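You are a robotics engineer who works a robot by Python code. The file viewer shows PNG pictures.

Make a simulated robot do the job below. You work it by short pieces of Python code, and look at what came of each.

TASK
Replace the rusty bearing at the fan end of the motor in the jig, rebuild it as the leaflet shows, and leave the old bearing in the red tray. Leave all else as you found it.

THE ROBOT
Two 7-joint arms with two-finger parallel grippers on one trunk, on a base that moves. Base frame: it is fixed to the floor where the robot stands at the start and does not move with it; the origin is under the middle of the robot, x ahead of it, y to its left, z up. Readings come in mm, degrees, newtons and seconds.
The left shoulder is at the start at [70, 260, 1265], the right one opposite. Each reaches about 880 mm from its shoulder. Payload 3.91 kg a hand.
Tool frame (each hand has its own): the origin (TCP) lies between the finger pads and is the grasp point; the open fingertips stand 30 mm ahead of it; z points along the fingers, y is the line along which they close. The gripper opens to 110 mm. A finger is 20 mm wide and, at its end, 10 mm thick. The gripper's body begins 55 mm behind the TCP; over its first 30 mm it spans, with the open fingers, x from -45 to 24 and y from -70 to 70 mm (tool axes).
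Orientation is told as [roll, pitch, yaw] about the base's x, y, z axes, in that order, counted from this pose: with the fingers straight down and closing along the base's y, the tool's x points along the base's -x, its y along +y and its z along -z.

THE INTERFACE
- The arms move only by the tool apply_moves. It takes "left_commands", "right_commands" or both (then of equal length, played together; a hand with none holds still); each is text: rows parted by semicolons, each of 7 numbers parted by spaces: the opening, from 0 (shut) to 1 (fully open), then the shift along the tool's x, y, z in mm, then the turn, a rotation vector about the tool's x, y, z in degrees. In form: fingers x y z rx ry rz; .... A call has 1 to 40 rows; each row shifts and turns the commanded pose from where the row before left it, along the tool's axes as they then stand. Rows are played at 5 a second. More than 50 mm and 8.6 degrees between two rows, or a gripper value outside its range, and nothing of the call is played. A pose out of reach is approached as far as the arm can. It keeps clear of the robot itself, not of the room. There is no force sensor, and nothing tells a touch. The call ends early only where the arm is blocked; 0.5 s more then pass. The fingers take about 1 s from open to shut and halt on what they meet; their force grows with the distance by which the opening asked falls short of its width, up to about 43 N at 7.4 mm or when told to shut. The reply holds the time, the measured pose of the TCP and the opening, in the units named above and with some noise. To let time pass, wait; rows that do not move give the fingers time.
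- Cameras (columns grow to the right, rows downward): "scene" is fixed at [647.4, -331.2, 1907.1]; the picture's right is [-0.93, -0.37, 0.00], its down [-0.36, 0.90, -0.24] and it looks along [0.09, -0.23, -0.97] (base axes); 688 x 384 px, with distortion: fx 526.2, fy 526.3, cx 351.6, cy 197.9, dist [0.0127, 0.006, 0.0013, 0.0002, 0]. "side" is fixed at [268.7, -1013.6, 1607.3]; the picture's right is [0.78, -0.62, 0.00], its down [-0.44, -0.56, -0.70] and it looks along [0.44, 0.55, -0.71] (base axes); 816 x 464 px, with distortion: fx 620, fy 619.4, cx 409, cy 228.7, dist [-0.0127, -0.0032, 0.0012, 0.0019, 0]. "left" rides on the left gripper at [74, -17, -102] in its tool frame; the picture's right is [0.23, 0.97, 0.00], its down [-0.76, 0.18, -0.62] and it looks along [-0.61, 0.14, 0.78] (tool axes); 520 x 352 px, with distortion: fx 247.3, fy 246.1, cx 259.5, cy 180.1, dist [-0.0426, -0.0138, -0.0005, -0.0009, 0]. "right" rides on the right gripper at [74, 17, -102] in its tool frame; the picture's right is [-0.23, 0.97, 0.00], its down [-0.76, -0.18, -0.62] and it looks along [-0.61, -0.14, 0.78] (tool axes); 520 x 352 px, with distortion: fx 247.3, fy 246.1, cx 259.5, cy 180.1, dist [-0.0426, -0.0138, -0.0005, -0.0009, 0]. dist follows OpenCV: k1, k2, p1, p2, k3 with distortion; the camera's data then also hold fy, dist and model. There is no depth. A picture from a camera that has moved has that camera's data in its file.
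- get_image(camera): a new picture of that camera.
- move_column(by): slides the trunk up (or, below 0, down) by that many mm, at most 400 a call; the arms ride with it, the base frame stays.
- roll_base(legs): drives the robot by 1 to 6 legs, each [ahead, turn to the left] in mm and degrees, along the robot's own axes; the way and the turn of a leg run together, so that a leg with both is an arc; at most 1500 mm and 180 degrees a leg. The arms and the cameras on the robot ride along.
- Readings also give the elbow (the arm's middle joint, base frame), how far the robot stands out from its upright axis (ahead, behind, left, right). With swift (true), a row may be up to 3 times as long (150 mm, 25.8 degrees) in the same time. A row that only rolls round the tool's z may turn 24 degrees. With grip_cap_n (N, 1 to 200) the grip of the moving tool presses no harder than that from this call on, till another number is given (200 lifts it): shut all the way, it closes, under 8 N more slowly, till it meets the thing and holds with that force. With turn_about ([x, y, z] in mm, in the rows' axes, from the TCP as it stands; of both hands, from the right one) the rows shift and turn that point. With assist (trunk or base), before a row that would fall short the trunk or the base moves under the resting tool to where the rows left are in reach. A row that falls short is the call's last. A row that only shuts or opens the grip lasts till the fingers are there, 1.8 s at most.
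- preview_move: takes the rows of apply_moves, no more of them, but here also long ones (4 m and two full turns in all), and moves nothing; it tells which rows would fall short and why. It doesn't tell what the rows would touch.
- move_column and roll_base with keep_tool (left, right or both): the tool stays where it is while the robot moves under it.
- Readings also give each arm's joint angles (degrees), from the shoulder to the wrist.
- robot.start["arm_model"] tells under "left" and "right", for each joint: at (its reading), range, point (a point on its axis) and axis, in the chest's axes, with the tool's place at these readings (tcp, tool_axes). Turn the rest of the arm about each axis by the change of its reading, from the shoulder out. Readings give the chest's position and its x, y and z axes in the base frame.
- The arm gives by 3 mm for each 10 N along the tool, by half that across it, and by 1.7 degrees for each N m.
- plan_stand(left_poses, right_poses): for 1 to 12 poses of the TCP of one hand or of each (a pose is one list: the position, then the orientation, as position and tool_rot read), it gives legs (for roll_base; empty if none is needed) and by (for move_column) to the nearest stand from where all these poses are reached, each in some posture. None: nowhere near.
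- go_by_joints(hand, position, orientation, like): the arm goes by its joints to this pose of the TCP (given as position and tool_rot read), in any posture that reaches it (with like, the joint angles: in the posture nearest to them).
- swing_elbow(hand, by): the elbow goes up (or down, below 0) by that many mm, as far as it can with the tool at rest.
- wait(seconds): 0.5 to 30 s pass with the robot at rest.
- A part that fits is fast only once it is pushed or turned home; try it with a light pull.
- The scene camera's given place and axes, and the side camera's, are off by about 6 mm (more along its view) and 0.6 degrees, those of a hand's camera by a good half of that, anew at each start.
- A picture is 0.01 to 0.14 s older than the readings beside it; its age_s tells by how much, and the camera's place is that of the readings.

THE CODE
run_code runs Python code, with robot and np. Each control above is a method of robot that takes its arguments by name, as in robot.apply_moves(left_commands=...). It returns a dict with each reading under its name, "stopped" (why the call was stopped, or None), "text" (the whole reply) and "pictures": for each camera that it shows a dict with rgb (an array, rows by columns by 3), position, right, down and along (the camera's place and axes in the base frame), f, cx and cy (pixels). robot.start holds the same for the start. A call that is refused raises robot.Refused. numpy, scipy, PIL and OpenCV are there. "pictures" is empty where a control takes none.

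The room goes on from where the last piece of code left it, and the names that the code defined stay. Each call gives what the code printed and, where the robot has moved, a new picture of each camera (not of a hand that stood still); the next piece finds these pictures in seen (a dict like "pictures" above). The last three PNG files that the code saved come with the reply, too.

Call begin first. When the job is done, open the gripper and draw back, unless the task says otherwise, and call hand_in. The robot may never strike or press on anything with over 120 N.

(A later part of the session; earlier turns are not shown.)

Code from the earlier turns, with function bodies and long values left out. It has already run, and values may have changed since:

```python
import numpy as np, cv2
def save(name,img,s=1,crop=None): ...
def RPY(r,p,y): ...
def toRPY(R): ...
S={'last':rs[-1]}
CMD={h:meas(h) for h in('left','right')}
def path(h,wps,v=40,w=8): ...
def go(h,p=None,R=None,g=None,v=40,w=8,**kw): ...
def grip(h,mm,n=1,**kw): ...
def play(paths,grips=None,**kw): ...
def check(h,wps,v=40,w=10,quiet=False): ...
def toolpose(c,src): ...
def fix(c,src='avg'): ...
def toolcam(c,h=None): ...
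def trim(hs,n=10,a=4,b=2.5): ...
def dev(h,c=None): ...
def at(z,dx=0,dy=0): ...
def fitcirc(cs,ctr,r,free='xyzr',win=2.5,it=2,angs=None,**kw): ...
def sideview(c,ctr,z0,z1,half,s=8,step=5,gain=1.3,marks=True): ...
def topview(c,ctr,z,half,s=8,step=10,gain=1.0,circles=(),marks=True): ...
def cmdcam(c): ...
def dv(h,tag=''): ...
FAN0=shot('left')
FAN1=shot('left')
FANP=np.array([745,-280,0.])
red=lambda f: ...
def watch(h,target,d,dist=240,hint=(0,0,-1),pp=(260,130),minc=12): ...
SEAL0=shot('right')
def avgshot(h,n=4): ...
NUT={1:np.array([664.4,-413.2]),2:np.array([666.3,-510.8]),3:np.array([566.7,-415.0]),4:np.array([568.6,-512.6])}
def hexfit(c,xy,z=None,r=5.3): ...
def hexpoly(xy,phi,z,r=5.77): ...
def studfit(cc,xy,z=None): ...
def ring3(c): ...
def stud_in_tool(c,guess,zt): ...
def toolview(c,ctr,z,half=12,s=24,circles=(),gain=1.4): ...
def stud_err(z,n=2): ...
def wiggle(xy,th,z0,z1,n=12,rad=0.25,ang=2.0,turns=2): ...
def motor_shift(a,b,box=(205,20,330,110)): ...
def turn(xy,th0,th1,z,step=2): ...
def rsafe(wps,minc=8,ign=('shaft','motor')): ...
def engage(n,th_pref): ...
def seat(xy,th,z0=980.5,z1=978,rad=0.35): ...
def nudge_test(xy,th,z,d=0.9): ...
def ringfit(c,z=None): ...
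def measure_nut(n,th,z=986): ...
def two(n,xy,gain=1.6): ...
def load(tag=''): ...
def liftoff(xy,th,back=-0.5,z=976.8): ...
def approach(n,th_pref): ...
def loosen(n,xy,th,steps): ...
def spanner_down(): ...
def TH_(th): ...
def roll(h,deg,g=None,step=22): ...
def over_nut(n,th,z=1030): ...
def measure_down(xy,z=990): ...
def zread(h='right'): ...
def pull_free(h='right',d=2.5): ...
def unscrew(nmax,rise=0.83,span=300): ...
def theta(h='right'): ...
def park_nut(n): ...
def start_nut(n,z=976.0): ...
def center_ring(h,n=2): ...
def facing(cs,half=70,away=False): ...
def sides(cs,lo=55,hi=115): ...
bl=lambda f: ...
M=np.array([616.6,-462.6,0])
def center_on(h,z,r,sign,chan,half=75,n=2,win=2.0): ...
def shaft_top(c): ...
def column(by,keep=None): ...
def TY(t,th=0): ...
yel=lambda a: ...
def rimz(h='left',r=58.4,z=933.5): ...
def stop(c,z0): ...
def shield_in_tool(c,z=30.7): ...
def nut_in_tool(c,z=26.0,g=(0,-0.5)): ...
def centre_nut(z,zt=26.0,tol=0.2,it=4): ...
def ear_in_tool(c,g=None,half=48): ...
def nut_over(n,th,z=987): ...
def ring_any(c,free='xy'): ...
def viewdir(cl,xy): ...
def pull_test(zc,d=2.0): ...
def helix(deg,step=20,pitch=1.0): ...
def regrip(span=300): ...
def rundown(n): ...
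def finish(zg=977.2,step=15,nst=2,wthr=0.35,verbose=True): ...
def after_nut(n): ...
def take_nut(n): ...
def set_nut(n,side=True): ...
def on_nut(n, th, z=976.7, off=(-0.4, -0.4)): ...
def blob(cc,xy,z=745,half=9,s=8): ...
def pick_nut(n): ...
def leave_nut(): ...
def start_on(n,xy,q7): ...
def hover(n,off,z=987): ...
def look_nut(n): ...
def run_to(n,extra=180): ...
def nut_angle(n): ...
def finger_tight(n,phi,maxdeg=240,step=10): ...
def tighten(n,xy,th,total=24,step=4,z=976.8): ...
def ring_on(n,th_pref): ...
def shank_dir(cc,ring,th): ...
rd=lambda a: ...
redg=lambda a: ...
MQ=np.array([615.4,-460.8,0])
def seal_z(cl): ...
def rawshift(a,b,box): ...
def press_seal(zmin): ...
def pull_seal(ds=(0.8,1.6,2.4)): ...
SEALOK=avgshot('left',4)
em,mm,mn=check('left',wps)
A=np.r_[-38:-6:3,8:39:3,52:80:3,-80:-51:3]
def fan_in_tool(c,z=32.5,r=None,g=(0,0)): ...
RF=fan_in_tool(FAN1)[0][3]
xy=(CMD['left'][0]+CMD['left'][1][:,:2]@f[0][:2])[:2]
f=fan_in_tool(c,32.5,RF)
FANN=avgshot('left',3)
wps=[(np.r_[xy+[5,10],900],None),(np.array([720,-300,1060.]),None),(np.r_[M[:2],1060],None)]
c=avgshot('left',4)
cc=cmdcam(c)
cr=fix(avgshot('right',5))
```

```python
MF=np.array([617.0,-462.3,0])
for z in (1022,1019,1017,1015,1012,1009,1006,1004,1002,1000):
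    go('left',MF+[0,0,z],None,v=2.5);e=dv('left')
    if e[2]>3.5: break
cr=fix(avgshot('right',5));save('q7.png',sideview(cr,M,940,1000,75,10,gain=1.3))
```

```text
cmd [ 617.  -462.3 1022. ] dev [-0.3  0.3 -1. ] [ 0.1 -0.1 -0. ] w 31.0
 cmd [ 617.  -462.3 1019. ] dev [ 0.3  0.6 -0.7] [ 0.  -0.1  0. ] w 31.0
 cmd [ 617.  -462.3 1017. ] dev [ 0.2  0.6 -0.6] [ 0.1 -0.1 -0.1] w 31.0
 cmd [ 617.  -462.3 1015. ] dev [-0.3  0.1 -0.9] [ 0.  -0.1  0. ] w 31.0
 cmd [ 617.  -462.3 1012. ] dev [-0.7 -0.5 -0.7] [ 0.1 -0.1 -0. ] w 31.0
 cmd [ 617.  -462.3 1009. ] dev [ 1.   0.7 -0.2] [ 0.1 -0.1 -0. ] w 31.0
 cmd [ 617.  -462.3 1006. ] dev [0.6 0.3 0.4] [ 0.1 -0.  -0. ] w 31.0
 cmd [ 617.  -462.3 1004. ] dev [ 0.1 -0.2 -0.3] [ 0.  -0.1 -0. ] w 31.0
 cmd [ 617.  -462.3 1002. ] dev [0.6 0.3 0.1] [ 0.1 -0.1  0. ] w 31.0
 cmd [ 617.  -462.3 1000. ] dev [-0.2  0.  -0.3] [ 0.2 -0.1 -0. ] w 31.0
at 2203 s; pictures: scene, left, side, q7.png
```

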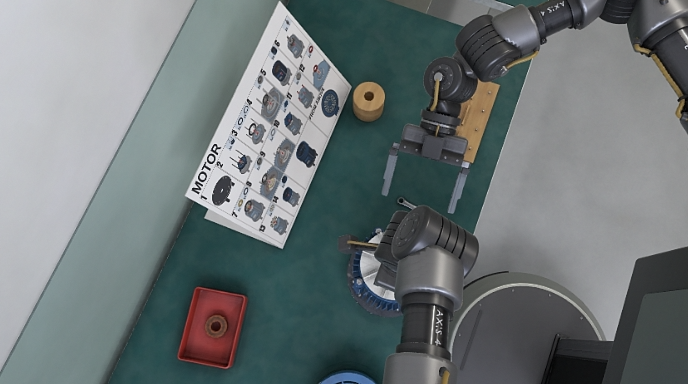

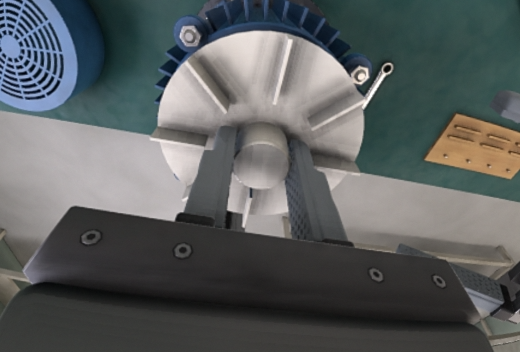

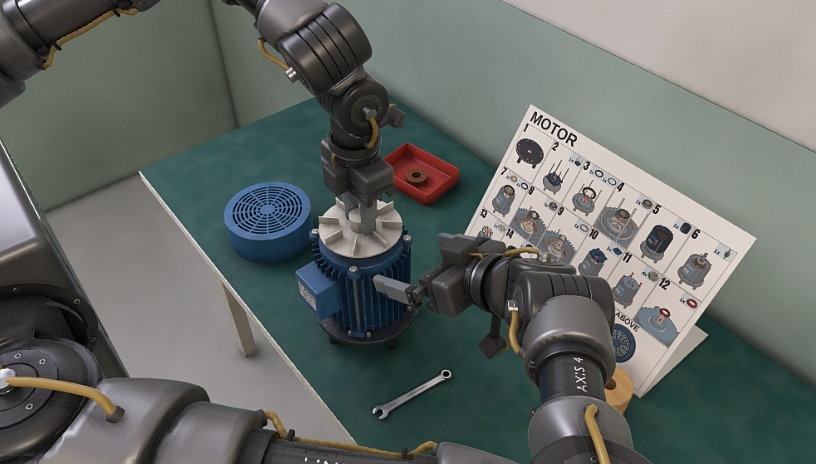

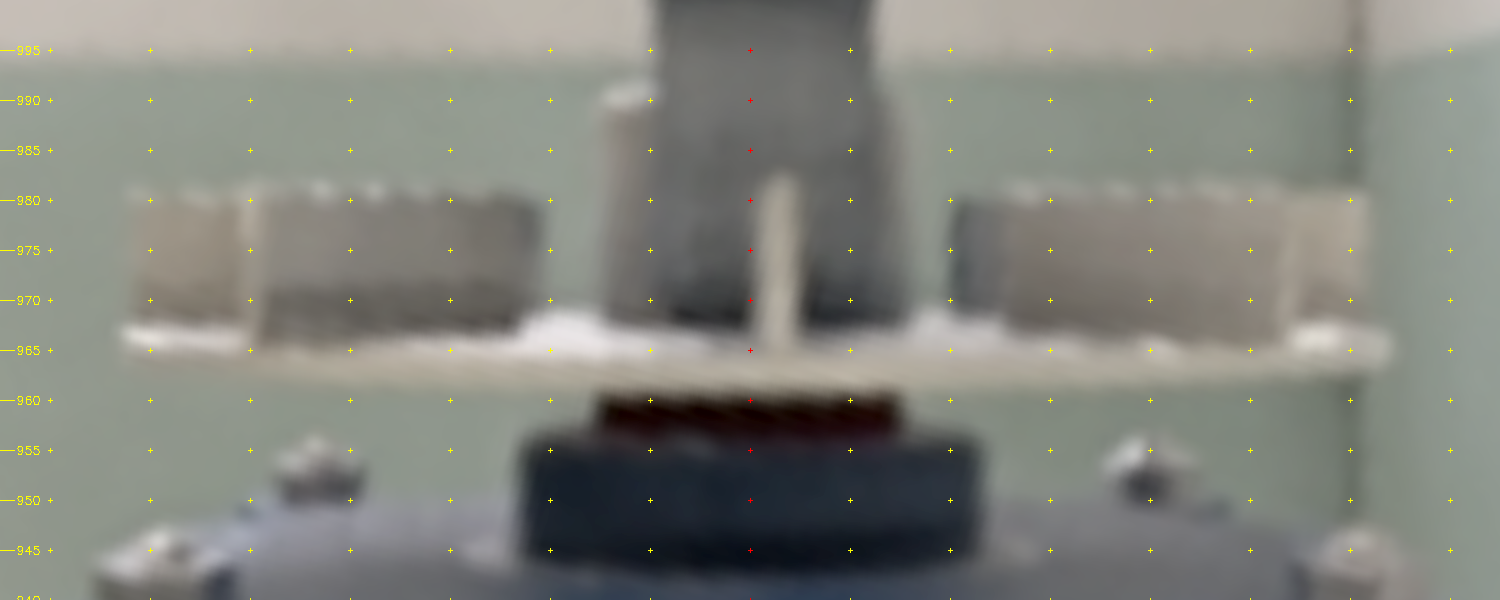

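```python
def fan_h(c):
    # TCP height over the nuts, from the spacing of nuts 1 and 2 in the hand's picture
    t=toolcam(c);z=51.0
    P=[hexfit(t,g,z)[0] for g in ([47.8,-49.6],[49.7,48.0])]
    d=np.linalg.norm(P[0]-P[1]);return round(float((z+102)*97.9/d-102),2),np.mean(P,0).round(2)
print('ref',fan_h(FAN0),fan_in_tool(FAN0)[0])
for z in (1000,998.5,997,995,992,989):
    go('left',MF+[0,0,z],None,v=2);e=dv('left');c=avgshot('left',3);print('    ',fan_h(c),fan_in_tool(c)[0])
for z in (996,999.5,1000.5,1001.5,1002.5):
    go('left',MF+[0,0,z],None,v=2);e=dv('left');c=avgshot('left',3);print('    ',fan_h(c),fan_in_tool(c)[0])
```

```text
ref (50.53, array([48.2 , -1.12])) [-0.28  0.13 32.5  61.43]
 cmd [ 617.  -462.3 1000. ] dev [-0.2  0.1 -0.1] [ 0.1 -0.1 -0. ] w 31.0
     (49.63, array([47.17, -0.37])) [-1.06  0.3  32.5  61.79]
 cmd [ 617.  -462.3  998.5] dev [-0.3 -0.4  1.4] [ 0.1 -0.1  0. ] w 31.0
     (49.94, array([47.86, -0.55])) [-1.08  0.32 32.5  61.81]
 cmd [ 617.  -462.3  997. ] dev [-0.1 -0.4  2.9] [ 0.1 -0.1  0. ] w 31.0
     (49.91, array([47.83, -0.53])) [-1.07  0.32 32.5  61.8 ]
 cmd [ 617.  -462.3  995. ] dev [-0.2 -0.4  4.9] [ 0.1 -0.1  0. ] w 31.0
     (49.91, array([47.88, -0.53])) [-1.09  0.3  32.5  61.81]
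 cmd [ 617.  -462.3  992. ] dev [-0.3 -0.4  7.9] [ 0.1 -0.2  0. ] w 31.0
     (49.92, array([48.02, -0.48])) [-1.07  0.3  32.5  61.79]
 cmd [ 617.  -462.3  989. ] dev [-1.  -0.1 10.7] [ 0.1 -0.2  0. ] w 31.0
     (50.04, array([47.99, -0.53])) [-1.08  0.27 32.5  61.76]
 cmd [ 617.  -462.3  996. ] dev [-0.8 -0.1  3.7] [-0.  -0.1  0.1] w 31.0
     (49.94, array([47.76, -0.6 ])) [-1.07  0.27 32.5  61.76]
 cmd [ 617.  -462.3  999.5] dev [0.2 0.  0.5] [ 0.1 -0.  -0. ] w 31.0
     (49.9, array([47.6 , -0.59])) [-1.07  0.27 32.5  61.76]
 cmd [ 617.  -462.3 1000.5] dev [ 0.2  0.  -0.5] [ 0.1 -0.  -0. ] w 31.0
     (49.83, array([47.5 , -0.54])) [-1.07  0.27 32.5  61.77]
 cmd [ 617.  -462.3 1001.5] dev [ 0.3 -0.3 -2. ] [ 0.1 -0.  -0. ] w 31.0
     (49.79, array([47.34, -0.5 ])) [-1.07  0.26 32.5  61.77]
 cmd [ 617.  -462.3 1002.5] dev [ 0.7  0.  -3.4] [0.1 0.  0. ] w 31.0
     (49.71, array([47.18, -0.4 ])) [-1.07  0.27 32.5  61.77]
at 2214 s; pictures: scene, side
```

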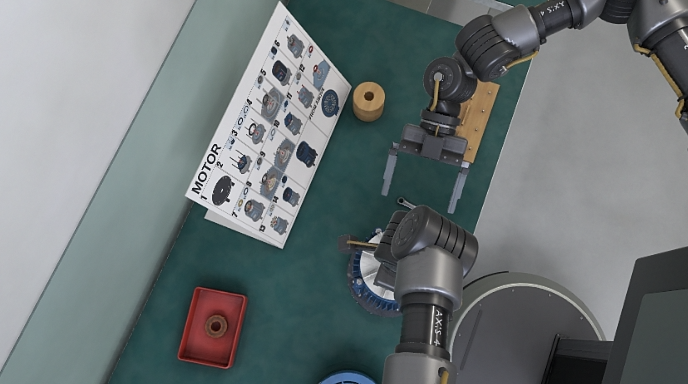

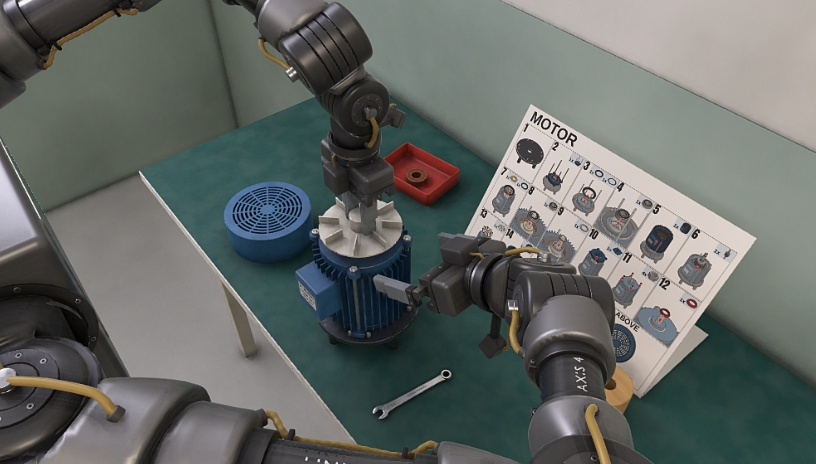

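```python
for z in (1003.5,1004.5,1005.5,1006.5,1008,1010):
    go('left',MF+[0,0,z],None,v=1.5);e=dv('left');h=fan_h(avgshot('left',2));print('    ',h)
    if h[0]>52: break
assert h[0]>52
go('left',MF+[0,0,1025],None,v=5);go('left',MF+[0,0,1060],None,v=15);go('left',[680,-240,1060],None,v=25)
cr=fix(avgshot('right',4));save('r1.png',sideview(cr,M,940,990,40,12,gain=1.3))
for k in ('cS','cS2','cw','cF'): v=globals()[k];print(k,v['hand'],v['cmd'][0].round(1),toRPY(v['cmd'][1]).round(1),v['w'],toolpose(v,'avg')[0].round(1))
print('SEAL0',toolpose(SEAL0,'avg')[0].round(1))
```

```text
cmd [ 617.  -462.3 1003.5] dev [ 0.7  0.1 -4.4] [0.1 0.1 0. ] w 31.0
     (49.77, array([47.34, -0.48]))
 cmd [ 617.  -462.3 1004.5] dev [ 0.4 -0.1  1. ] [ 0.1 -0.1  0.1] w 31.0
     (54.49, array([48.55, -0.95]))
cS right [ 605.4 -667.2  802.5] [  4.2 -47.8  90. ] 110.0 [ 603.8 -671.3  801.2]
cS2 right [ 585.  -629.3  800. ] [  0.   0. 175.] 30.2 [ 589.6 -631.   801.9]
cw left [ 621.4 -334.5  987.1] [ -6.7 -60.9 -90. ] 109.7 [ 619.8 -336.   987.1]
cF left [ 621.3 -329.4  992.3] [ -6.7 -60.9 -90. ] 80.3 [ 621.9 -330.1  991.4]
SEAL0 [ 617.6 -461.9  986.9]
at 2222 s; pictures: scene, left, side, r1.png
```

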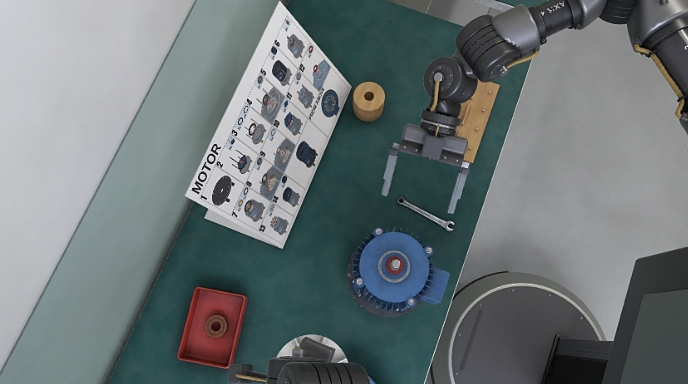

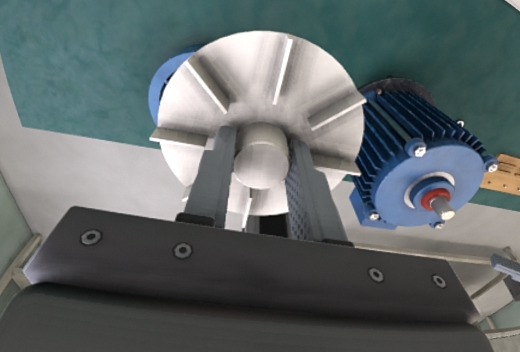

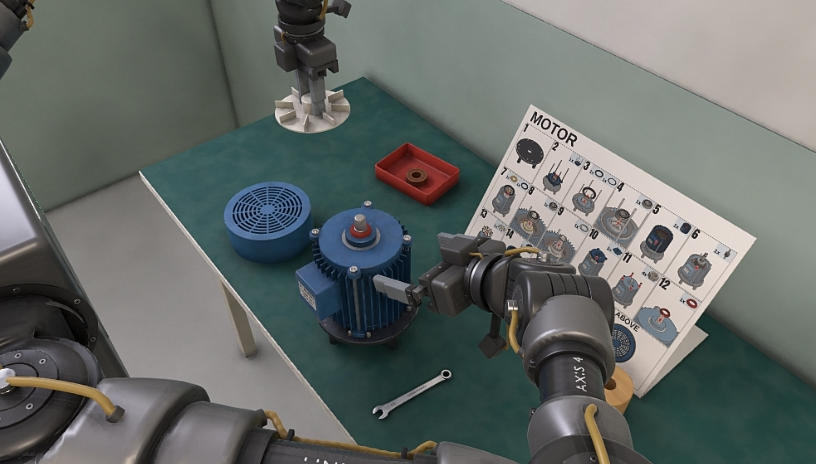

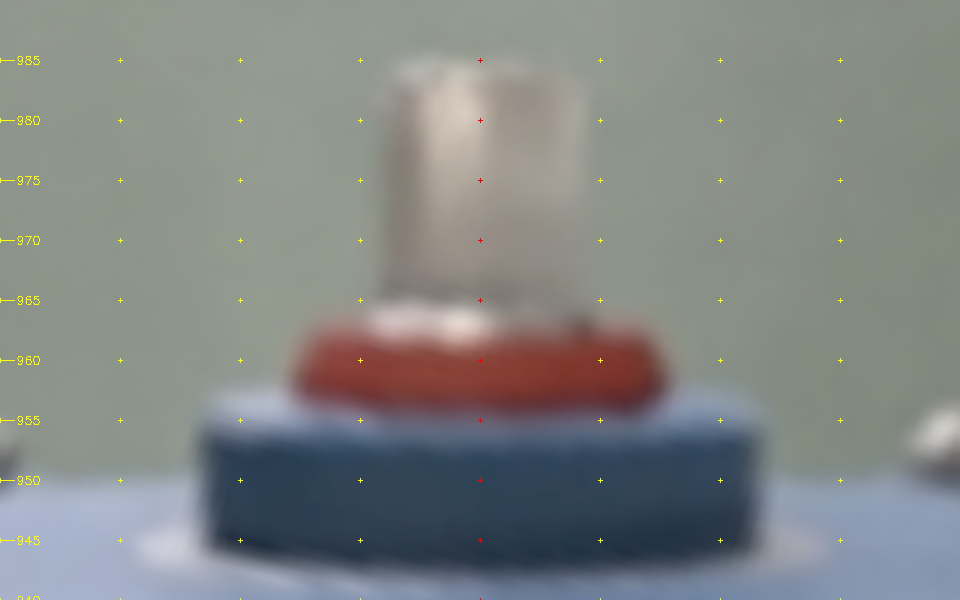

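```python
wps=[(CMD['right'][0]+[0,-20,50],None),(np.array([612,-560,1060.]),RPY(0,0,90)),(np.r_[M[:2],1050],None)]
check('right',wps);rsafe(wps,ign=());play({'right':path('right',wps,v=25)},{'right':38/110});trim('right',n=8)
go('right',np.r_[M[:2],1000],None,v=8)
def shaft_xy(c):
    z=toolpose(c,'avg')[0][2]-984.5
    return fitcirc(toolcam(c),[0,-0.5,z],7.2,'xyr',sign=-1,chan=lambda a:a[...,1],win=2.5,it=3)[0]
c=avgshot('right',3);f=ring_any(c);print(f,shaft_xy(c))
MQ=np.r_[f[0][:2]+[-0.4,0],0]
go('right',MQ+[0,0,987.3],None,v=3);dv('right');c=avgshot('right',3)
def top_px(c):
    x=fitcirc(toolcam(c),[0,-0.5,2.6],7.2,'xyr',sign=-1,chan=lambda a:a[...,1],win=3,it=4)[0];return x[[0,1,3]]
print('open',top_px(c),'ref',top_px(SEAL0))
grip('right',0,1,grip_cap_n=200);dv('right');c2=avgshot('right',3);print('gripped',top_px(c2))
save('r2.png',np.hstack([toolview(k,[0,0],24.8,28,10,(15,10)) for k in (SEAL0,c,c2)]))
```

```text
right end [ 617. -463. 1050.] [ 0.  0. 90.] ikerr 0.0 margin 17 q [ 119.    2. -113.   96.  -65.   26.   94.] {'motor': 63, 'tbox': 103, 'block': 221, 'tray': 330, 'cowl': 296, 'fan': 283, 'shaft': 46, 'board': 215, 'table': 231, 'leaf': 274}
trim right [ 1.61 -0.93  0.6   0.06 -0.01  0.01] sd [0.44 0.33 0.3  0.12 0.09 0.09]
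(array([ 617.47, -462.12,  945.1 ,   29.  ]), 0.14, 38) [-0.81 -0.81 15.6   6.9 ]
 cmd [ 617.1 -462.1  987.3] dev [-1.1 -0.   0.9] [ 0.1 -0.2  0.1] w 38.1
open [-0.59  0.02  6.8 ] ref [-0.08  0.17  6.84]
 cmd [ 617.1 -462.1  987.3] dev [-0.7  0.2  0.4] [ 0.1 -0.2  0.1] w 29.5
gripped [-0.62  0.14  6.8 ]
at 2237 s; pictures: scene, right, side, r2.png
```

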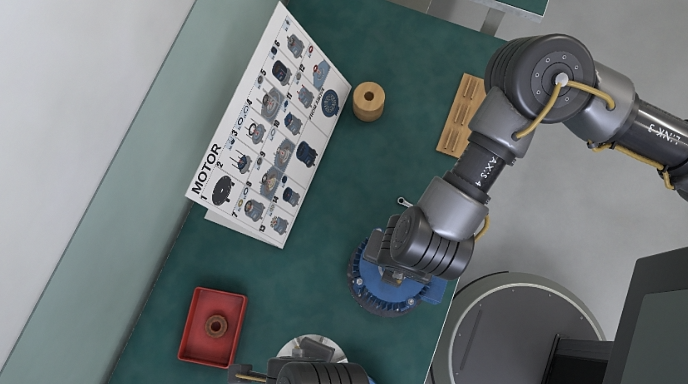

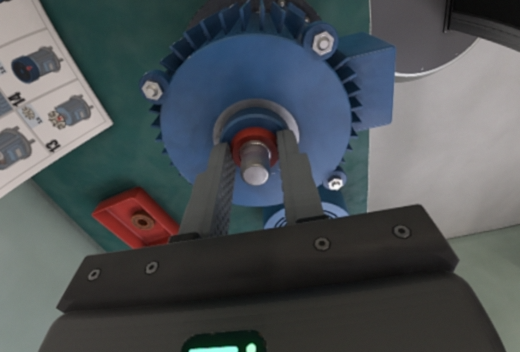

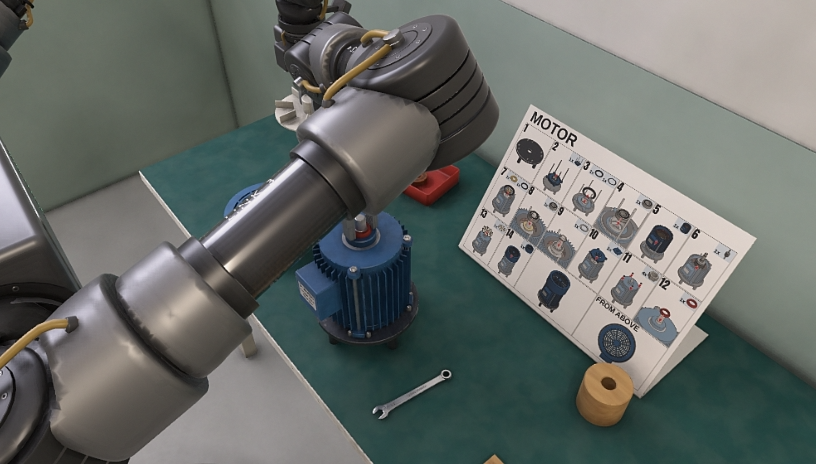

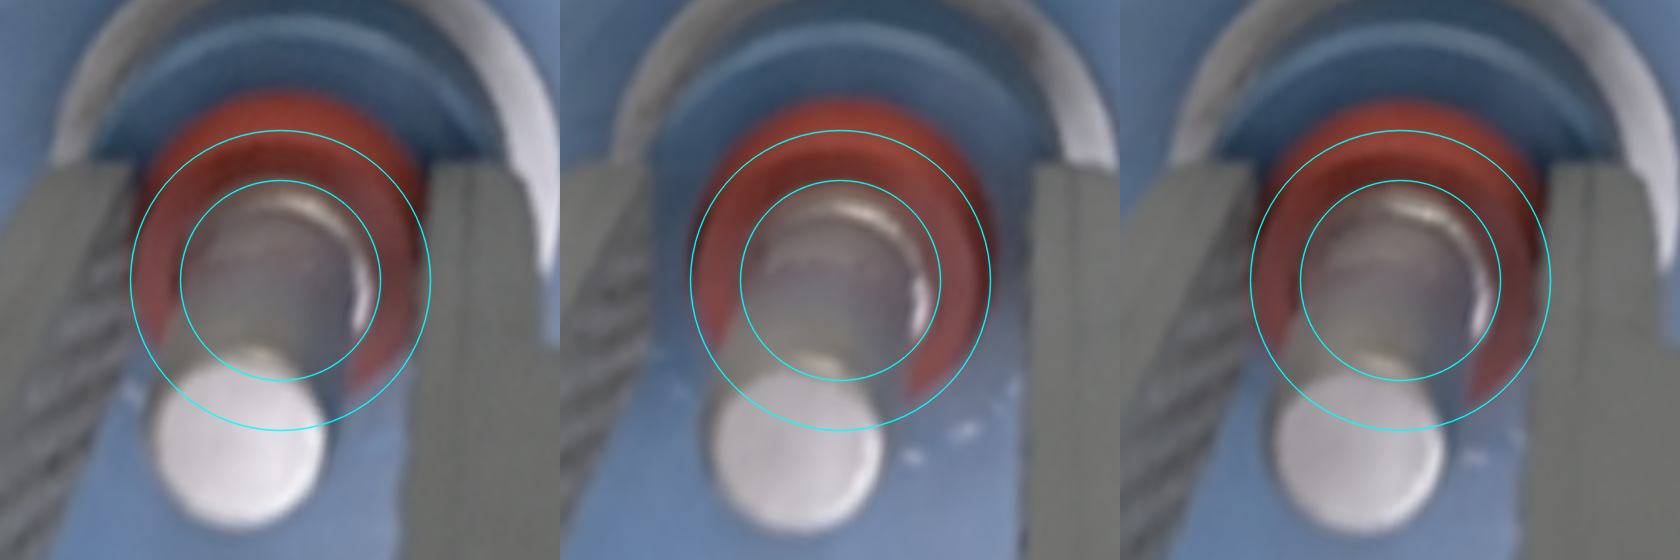

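```python
x0=top_px(c2)[0]
def step(z):
    go('right',MQ+[0,0,z],None,v=1.5);e,r_=dev('right');t=top_px(avgshot('right',3));print(z,'dev z %.1f'%e[2],'true rise %.2f'%((t[0]-x0)/0.70),t,S['last']['right_width']);return (t[0]-x0)/0.70
for z in (988.1,988.9,989.7):
    if step(z)>1.3: break
for z in (987,985,982,979,985,987.3,988.1,988.9,989.7):
    if step(z)>1.3: break
```

```text
988.1 dev z 0.3 true rise 0.87 [-0.01  0.35  6.7 ] 29.5
988.9 dev z -0.3 true rise 1.79 [0.63 0.55 6.64] 29.5
987 dev z 1.7 true rise 0.83 [-0.04  0.28  6.73] 29.5
985 dev z 1.3 true rise -0.33 [-0.85 -0.12  6.77] 29.5
982 dev z 4.3 true rise -0.39 [-0.89 -0.06  6.75] 29.4
979 dev z 7.3 true rise -0.41 [-0.91 -0.07  6.74] 29.4
985 dev z 1.3 true rise -0.36 [-0.87 -0.03  6.75] 29.4
987.3 dev z 0.1 true rise 0.74 [-0.1   0.38  6.71] 29.4
988.1 dev z -0.6 true rise 0.60 [-0.2   0.37  6.72] 29.4
988.9 dev z -0.6 true rise 1.64 [0.53 0.57 6.66] 29.4
at 2247 s; pictures: scene, side
```

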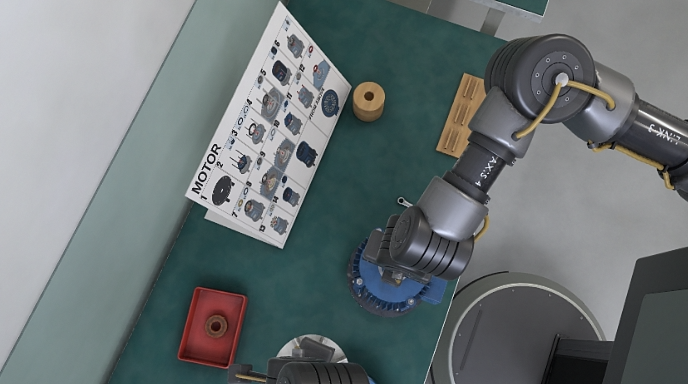

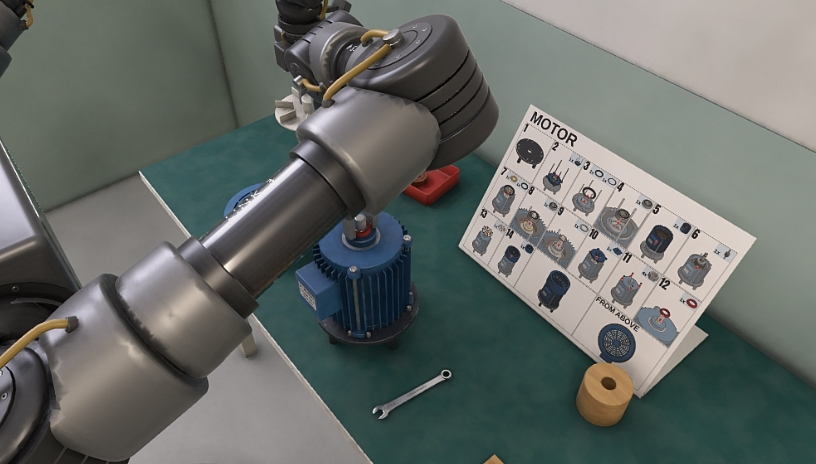

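```python
go('right',MQ+[0,0,985],None,v=1.5);go('right',MQ+[0,0,986.6],None,v=1.5);c3=avgshot('right',6)
def stack(c):
    t=toolcam(c);o={}
    o['shaft']=fitcirc(t,[0,-0.5,2.6],6.8,'xy',sign=-1,chan=lambda a:a[...,1],win=2.5,it=4,angs=[np.r_[100:261:5]])[0][:2]
    o['seal']=fitcirc(t,[0,-0.5,30.0],15.4,'xy',sign=-1,chan=lambda a:a[...,0]-a[...,2],win=2,it=4,angs=[np.r_[-50:51:3]])[0][:2]
    o['ring']=fitcirc(t,[0,-0.5,42.0],29,'xy',sign=-1,chan=red,win=2,it=4,angs=[np.r_[-50:51:3]])[0][:2]
    N=[hexfit(t,g,37.0)[0] for g in ([48,-50],[50,48])];o['nuts']=np.mean(N,0);o['nd']=np.linalg.norm(N[0]-N[1])
    return o
for n,k in (('ref',SEAL0),('open',c),('grip',c2),('now',c3)):
    o=stack(k);print(n,{a:np.round(b,2) for a,b in o.items()},'seal-shaft %.2f ring-shaft %.2f seal-ring %.2f'%(o['seal'][0]-o['shaft'][0],o['ring'][0]-o['shaft'][0],o['seal'][0]-o['ring'][0]))
```

```text
ref {'shaft': array([-0.13,  0.16]), 'seal': array([ 1.05, -0.42]), 'ring': array([0.23, 0.19]), 'nuts': array([49.25, -0.68]), 'nd': np.float64(98.03)} seal-shaft 1.18 ring-shaft 0.36 seal-ring 0.82
open {'shaft': array([-0.59, -0.  ]), 'seal': array([ 0.24, -0.37]), 'ring': array([-0.55, -0.28]), 'nuts': array([48.82, -0.92]), 'nd': np.float64(97.81)} seal-shaft 0.83 ring-shaft 0.04 seal-ring 0.79
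grip {'shaft': array([-0.6 ,  0.16]), 'seal': array([ 0. , -0.6]), 'ring': array([-0.52, -0.1 ]), 'nuts': array([48.87, -0.77]), 'nd': np.float64(97.98)} seal-shaft 0.60 ring-shaft 0.08 seal-ring 0.52
now {'shaft': array([-0.61,  0.17]), 'seal': array([-0.  , -0.58]), 'ring': array([-0.32,  0.04]), 'nuts': array([49.1 , -0.66]), 'nd': np.float64(98.13)} seal-shaft 0.61 ring-shaft 0.29 seal-ring 0.32
at 2249 s; pictures: scene, side
```

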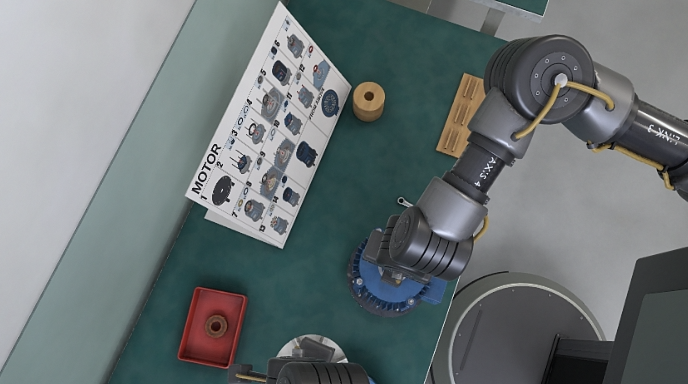

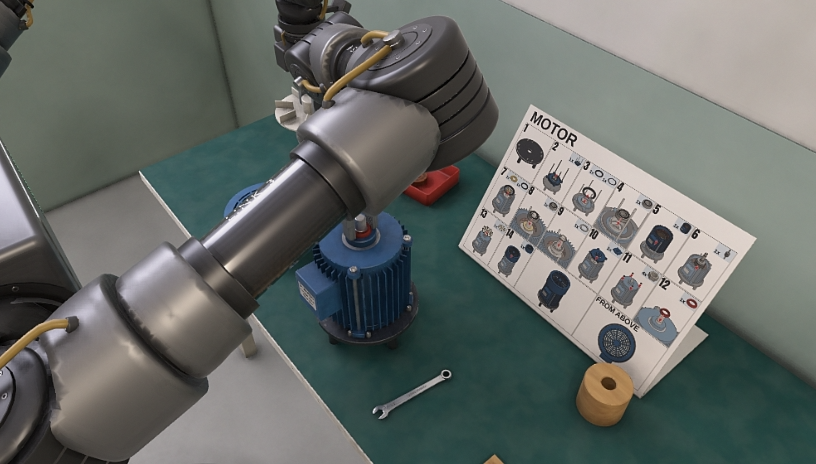

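```python
grip('right',36,2);go('right',MQ+[0,0,989.0],None,v=2);grip('right',0,1,grip_cap_n=30);dv('right')
c4=avgshot('right',3);x0=top_px(c4)[0];ims=[toolview(c4,[0,0],24.8,28,10,(15,10))]
for z in (991,994,991,989,987,985,982):
    step(z)
c5=avgshot('right',3);ims.append(toolview(c5,[0,0],24.8,28,10,(15,10)))
for z in (986,988.5,989.3,990.1,990.9,991.7):
    if step(z)>1.6: break
c6=avgshot('right',3);ims.append(toolview(c6,[0,0],24.8,28,10,(15,10)))
save('r3.png',np.hstack(ims))
```

```text
cmd [ 617.1 -462.1  989. ] dev [-0.6 -0.2  0.4] [0.  0.1 0. ] w 29.3
991 dev z 0.1 true rise 2.20 [2.16 1.02 6.59] 29.3
994 dev z 0.5 true rise 4.83 [4.   1.51 6.4 ] 29.3
991 dev z 0.8 true rise 2.27 [2.21 0.73 6.57] 29.3
989 dev z 1.4 true rise 0.67 [1.09 0.81 6.58] 29.3
987 dev z 3.1 true rise 0.43 [0.92 0.76 6.6 ] 29.2
985 dev z 5.0 true rise 0.40 [0.9  0.78 6.58] 29.0
982 dev z 8.0 true rise 0.39 [0.89 0.76 6.58] 29.0
986 dev z 4.0 true rise 0.39 [0.89 0.77 6.57] 29.0
988.5 dev z 1.6 true rise 0.46 [0.94 0.75 6.6 ] 29.0
989.3 dev z 0.8 true rise 0.41 [0.91 0.74 6.59] 29.0
990.1 dev z 1.1 true rise 1.04 [1.35 0.73 6.6 ] 29.0
990.9 dev z 0.6 true rise 2.09 [2.08 1.04 6.59] 29.0
at 2267 s; pictures: scene, right, side, r3.png
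```

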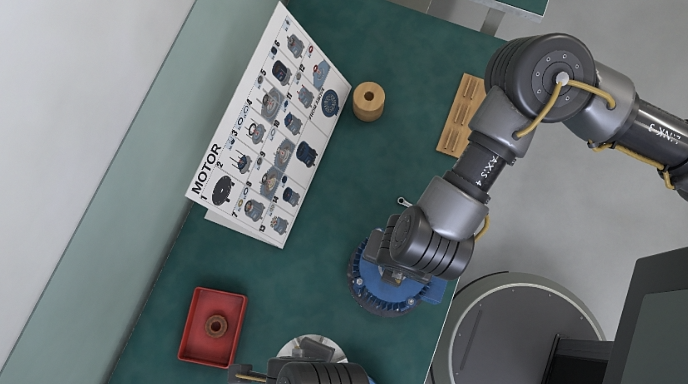

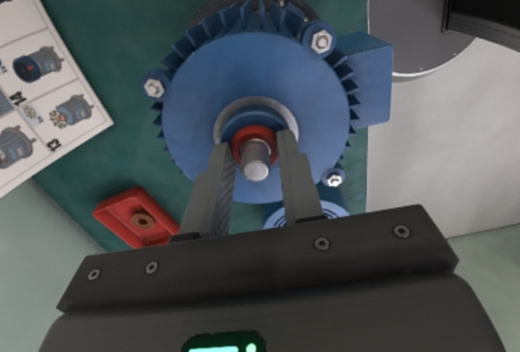

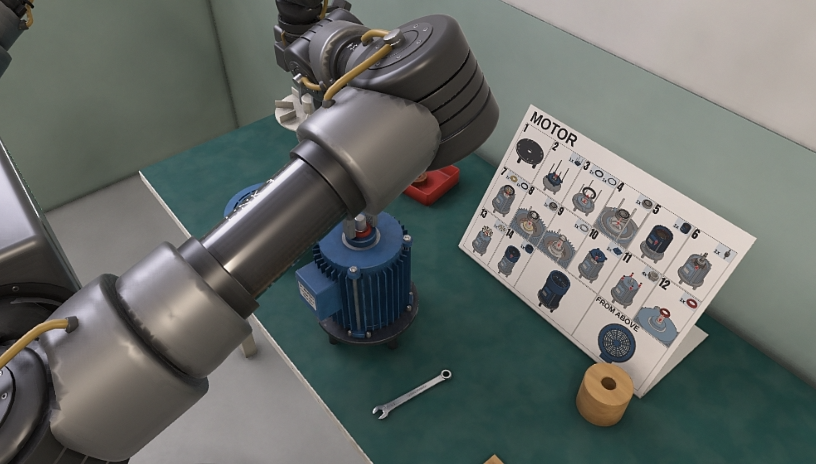

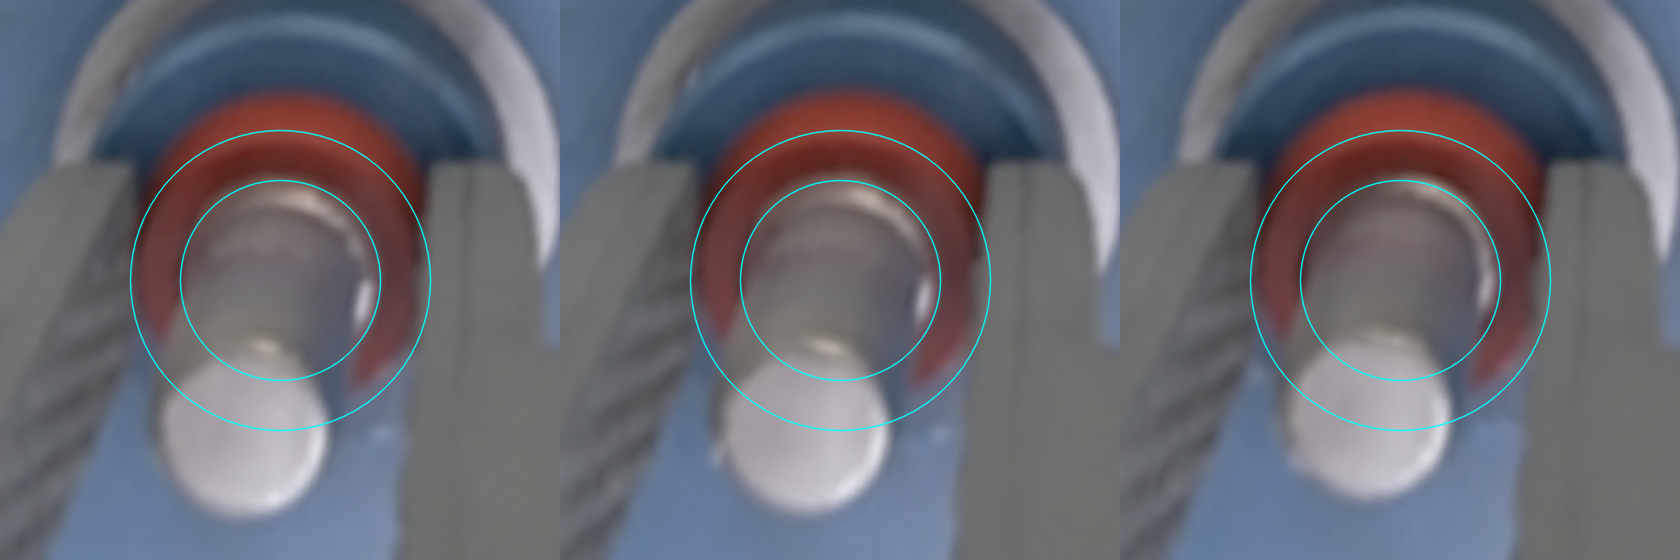

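```python
go('right',MQ+[0,0,986],None,v=1.5);go('right',MQ+[0,0,989],None,v=1.5);grip('right',38,3,grip_cap_n=200)
go('right',MQ+[0,0,999],None,v=4);grip('right',21.5,3);go('right',MQ+[0,0,992],None,v=3);go('right',MQ+[0,0,985],None,v=3);dv('right')
go('right',MQ+[0,0,998],None,v=5);grip('right',38,2);c=avgshot('right',3)
go('right',MQ+[0,0,1050],None,v=20);go('right',[610,-640,1060],None,g=1.0,v=30)
print(watch('right',at(980),[0,1,0.0],265))
cr=fix(avgshot('right',4));save('r4.png',sideview(cr,M,940,990,40,12,gain=1.3))
go('left',np.r_[MF[:2],1060],None,v=25);go('left',MF+[0,0,1026],None,v=8);dv('left')
c=avgshot('left',4);print(fan_in_tool(c));cc=cmdcam(c)
P=np.mean([hexfit(cc,NUT[n])[0] for n in (1,2)],0);print(P)
cr=fix(avgshot('right',5));save('r5.png',sideview(cr,M,945,1025,75,10,gain=1.3))
```

```text
cmd [ 617.1 -462.1  985. ] dev [-0.7 -0.1  7.7] [ 0.  -0.   0.1] w 22.1
True
 cmd [ 617.  -462.3 1026. ] dev [-0.2 -0.8 -0.2] [0.1 0.  0.1] w 31.0
(array([-1.1 ,  0.29, 32.5 , 61.78]), 0.01, 42)
[ 665.215 -461.4  ]
at 2286 s; pictures: scene, right, left, side, r4.png, r5.png
```

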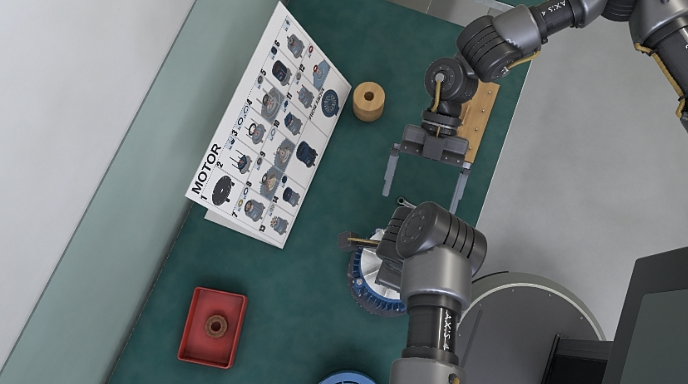

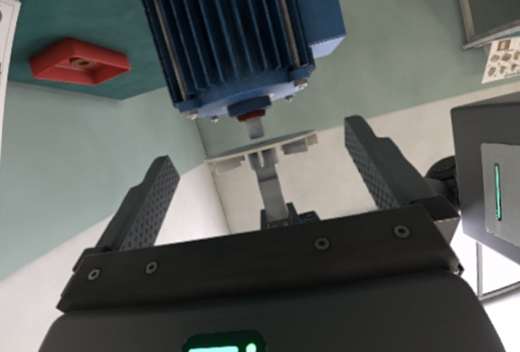

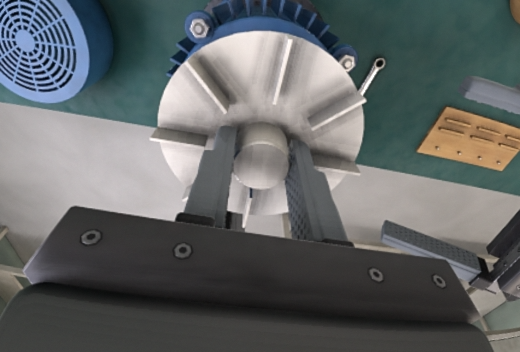

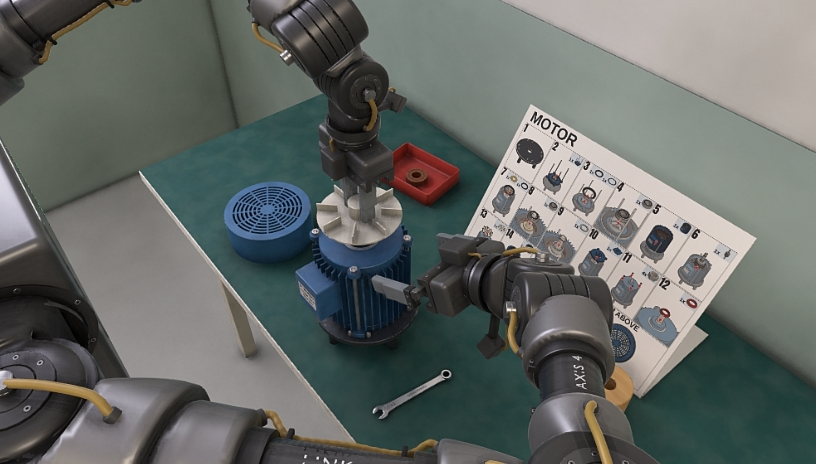

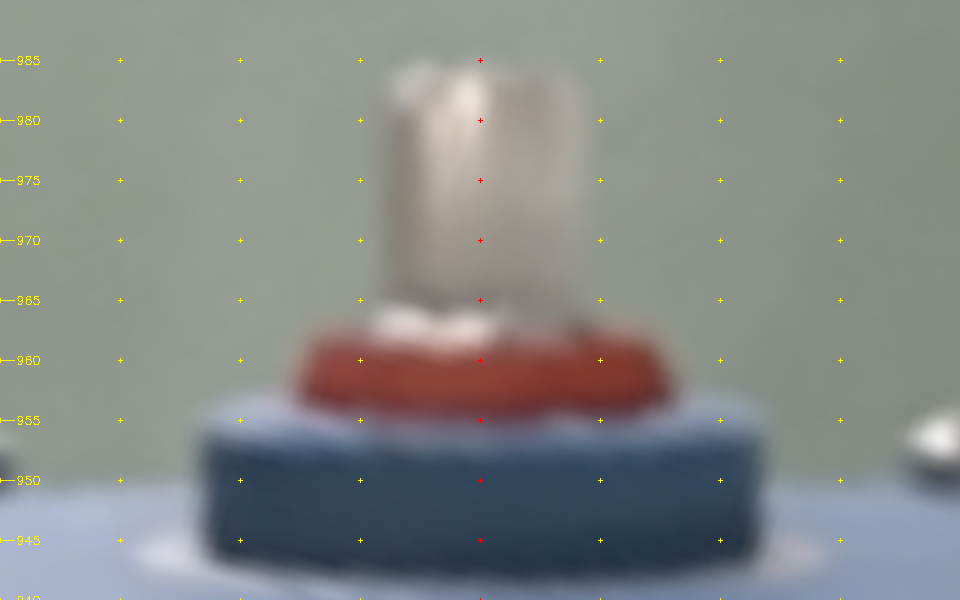

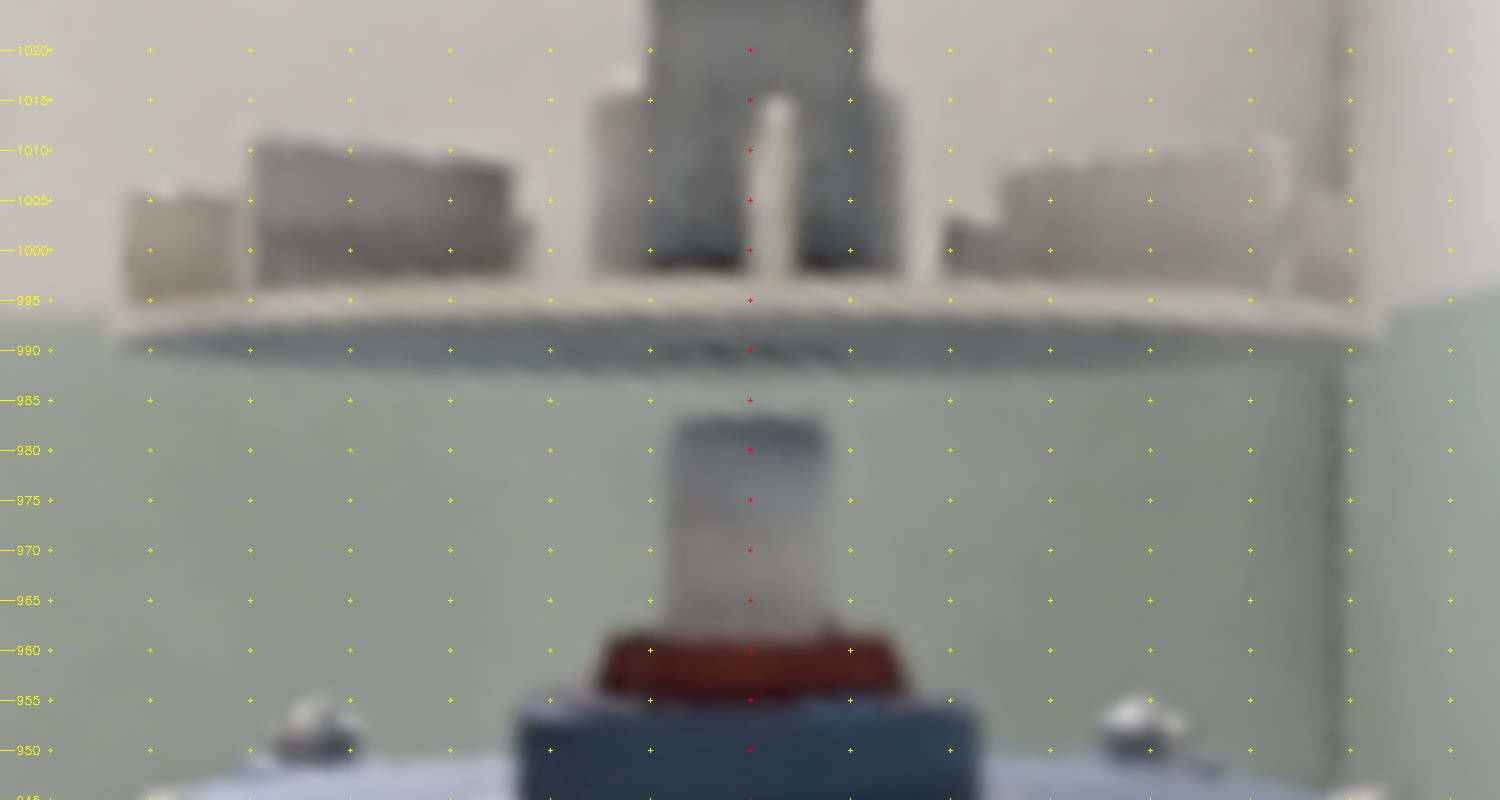

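```python
MF=np.array([617.0,-462.5,0])
for z in (1021,1018,1015,1010,1005,1001):
    go('left',MF+[0,0,z],None,v=2.5);e=dv('left')
    if e[2]>3: raise RuntimeError('blocked')
for z in (998,994,990,997,1000,1002):
    go('left',MF+[0,0,z],None,v=2);e=dv('left');h=fan_h(avgshot('left',2));print('    ',h)
assert h[0]<50.6
go('left',MF+[0,0,995],None,v=2);go('left',MF+[0,0,999.5],None,v=2)
grip('left',39,3);go('left',MF+[0,0,1030],None,v=8);go('left',MF+[0,0,1075],None,v=20)
c=avgshot('left',3);cr=fix(avgshot('right',5));save('r6.png',sideview(cr,M,935,1000,85,9,gain=1.3))
```

```text
cmd [ 617.  -462.5 1021. ] dev [-1.2 -0.7 -0.7] [ 0.1  0.  -0. ] w 31.0
 cmd [ 617.  -462.5 1018. ] dev [-0.8  0.3  0.2] [ 0.  -0.   0.1] w 31.0
 cmd [ 617.  -462.5 1015. ] dev [-0.1  0.2 -0.1] [ 0.1 -0.   0.1] w 31.0
 cmd [ 617.  -462.5 1010. ] dev [0.4 0.1 0.7] [ 0.2 -0.   0. ] w 31.0
 cmd [ 617.  -462.5 1005. ] dev [ 0.2 -0.2 -0.4] [ 0.2 -0.   0. ] w 31.0
 cmd [ 617.  -462.5 1001. ] dev [-0.1  0.2 -0.2] [0.1 0.  0. ] w 31.0
 cmd [ 617.  -462.5  998. ] dev [0.1 0.4 1.6] [ 0.2 -0.2  0. ] w 31.0
     (49.91, array([47.72, -0.63]))
 cmd [ 617.  -462.5  994. ] dev [0.2 0.5 5.6] [ 0.2 -0.2  0. ] w 31.0
     (49.85, array([47.84, -0.67]))
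 cmd [ 617.  -462.5  990. ] dev [0.  0.5 9.6] [ 0.1 -0.2  0.1] w 31.0
     (50.01, array([47.9 , -0.62]))
 cmd [ 617.  -462.5  997. ] dev [0.2 0.5 2.6] [ 0.1 -0.1  0. ] w 31.0
     (49.92, array([47.72, -0.64]))
 cmd [ 617.  -462.5 1000. ] dev [-0.1  0.8 -0.1] [ 0.1 -0.   0.1] w 31.0
     (49.9, array([47.57, -0.62]))
 cmd [ 617.  -462.5 1002. ] dev [ 0.   0.8 -2. ] [0.1 0.  0. ] w 31.0
     (49.85, array([47.38, -0.51]))
at 2304 s; pictures: scene, left, side, r6.png
```

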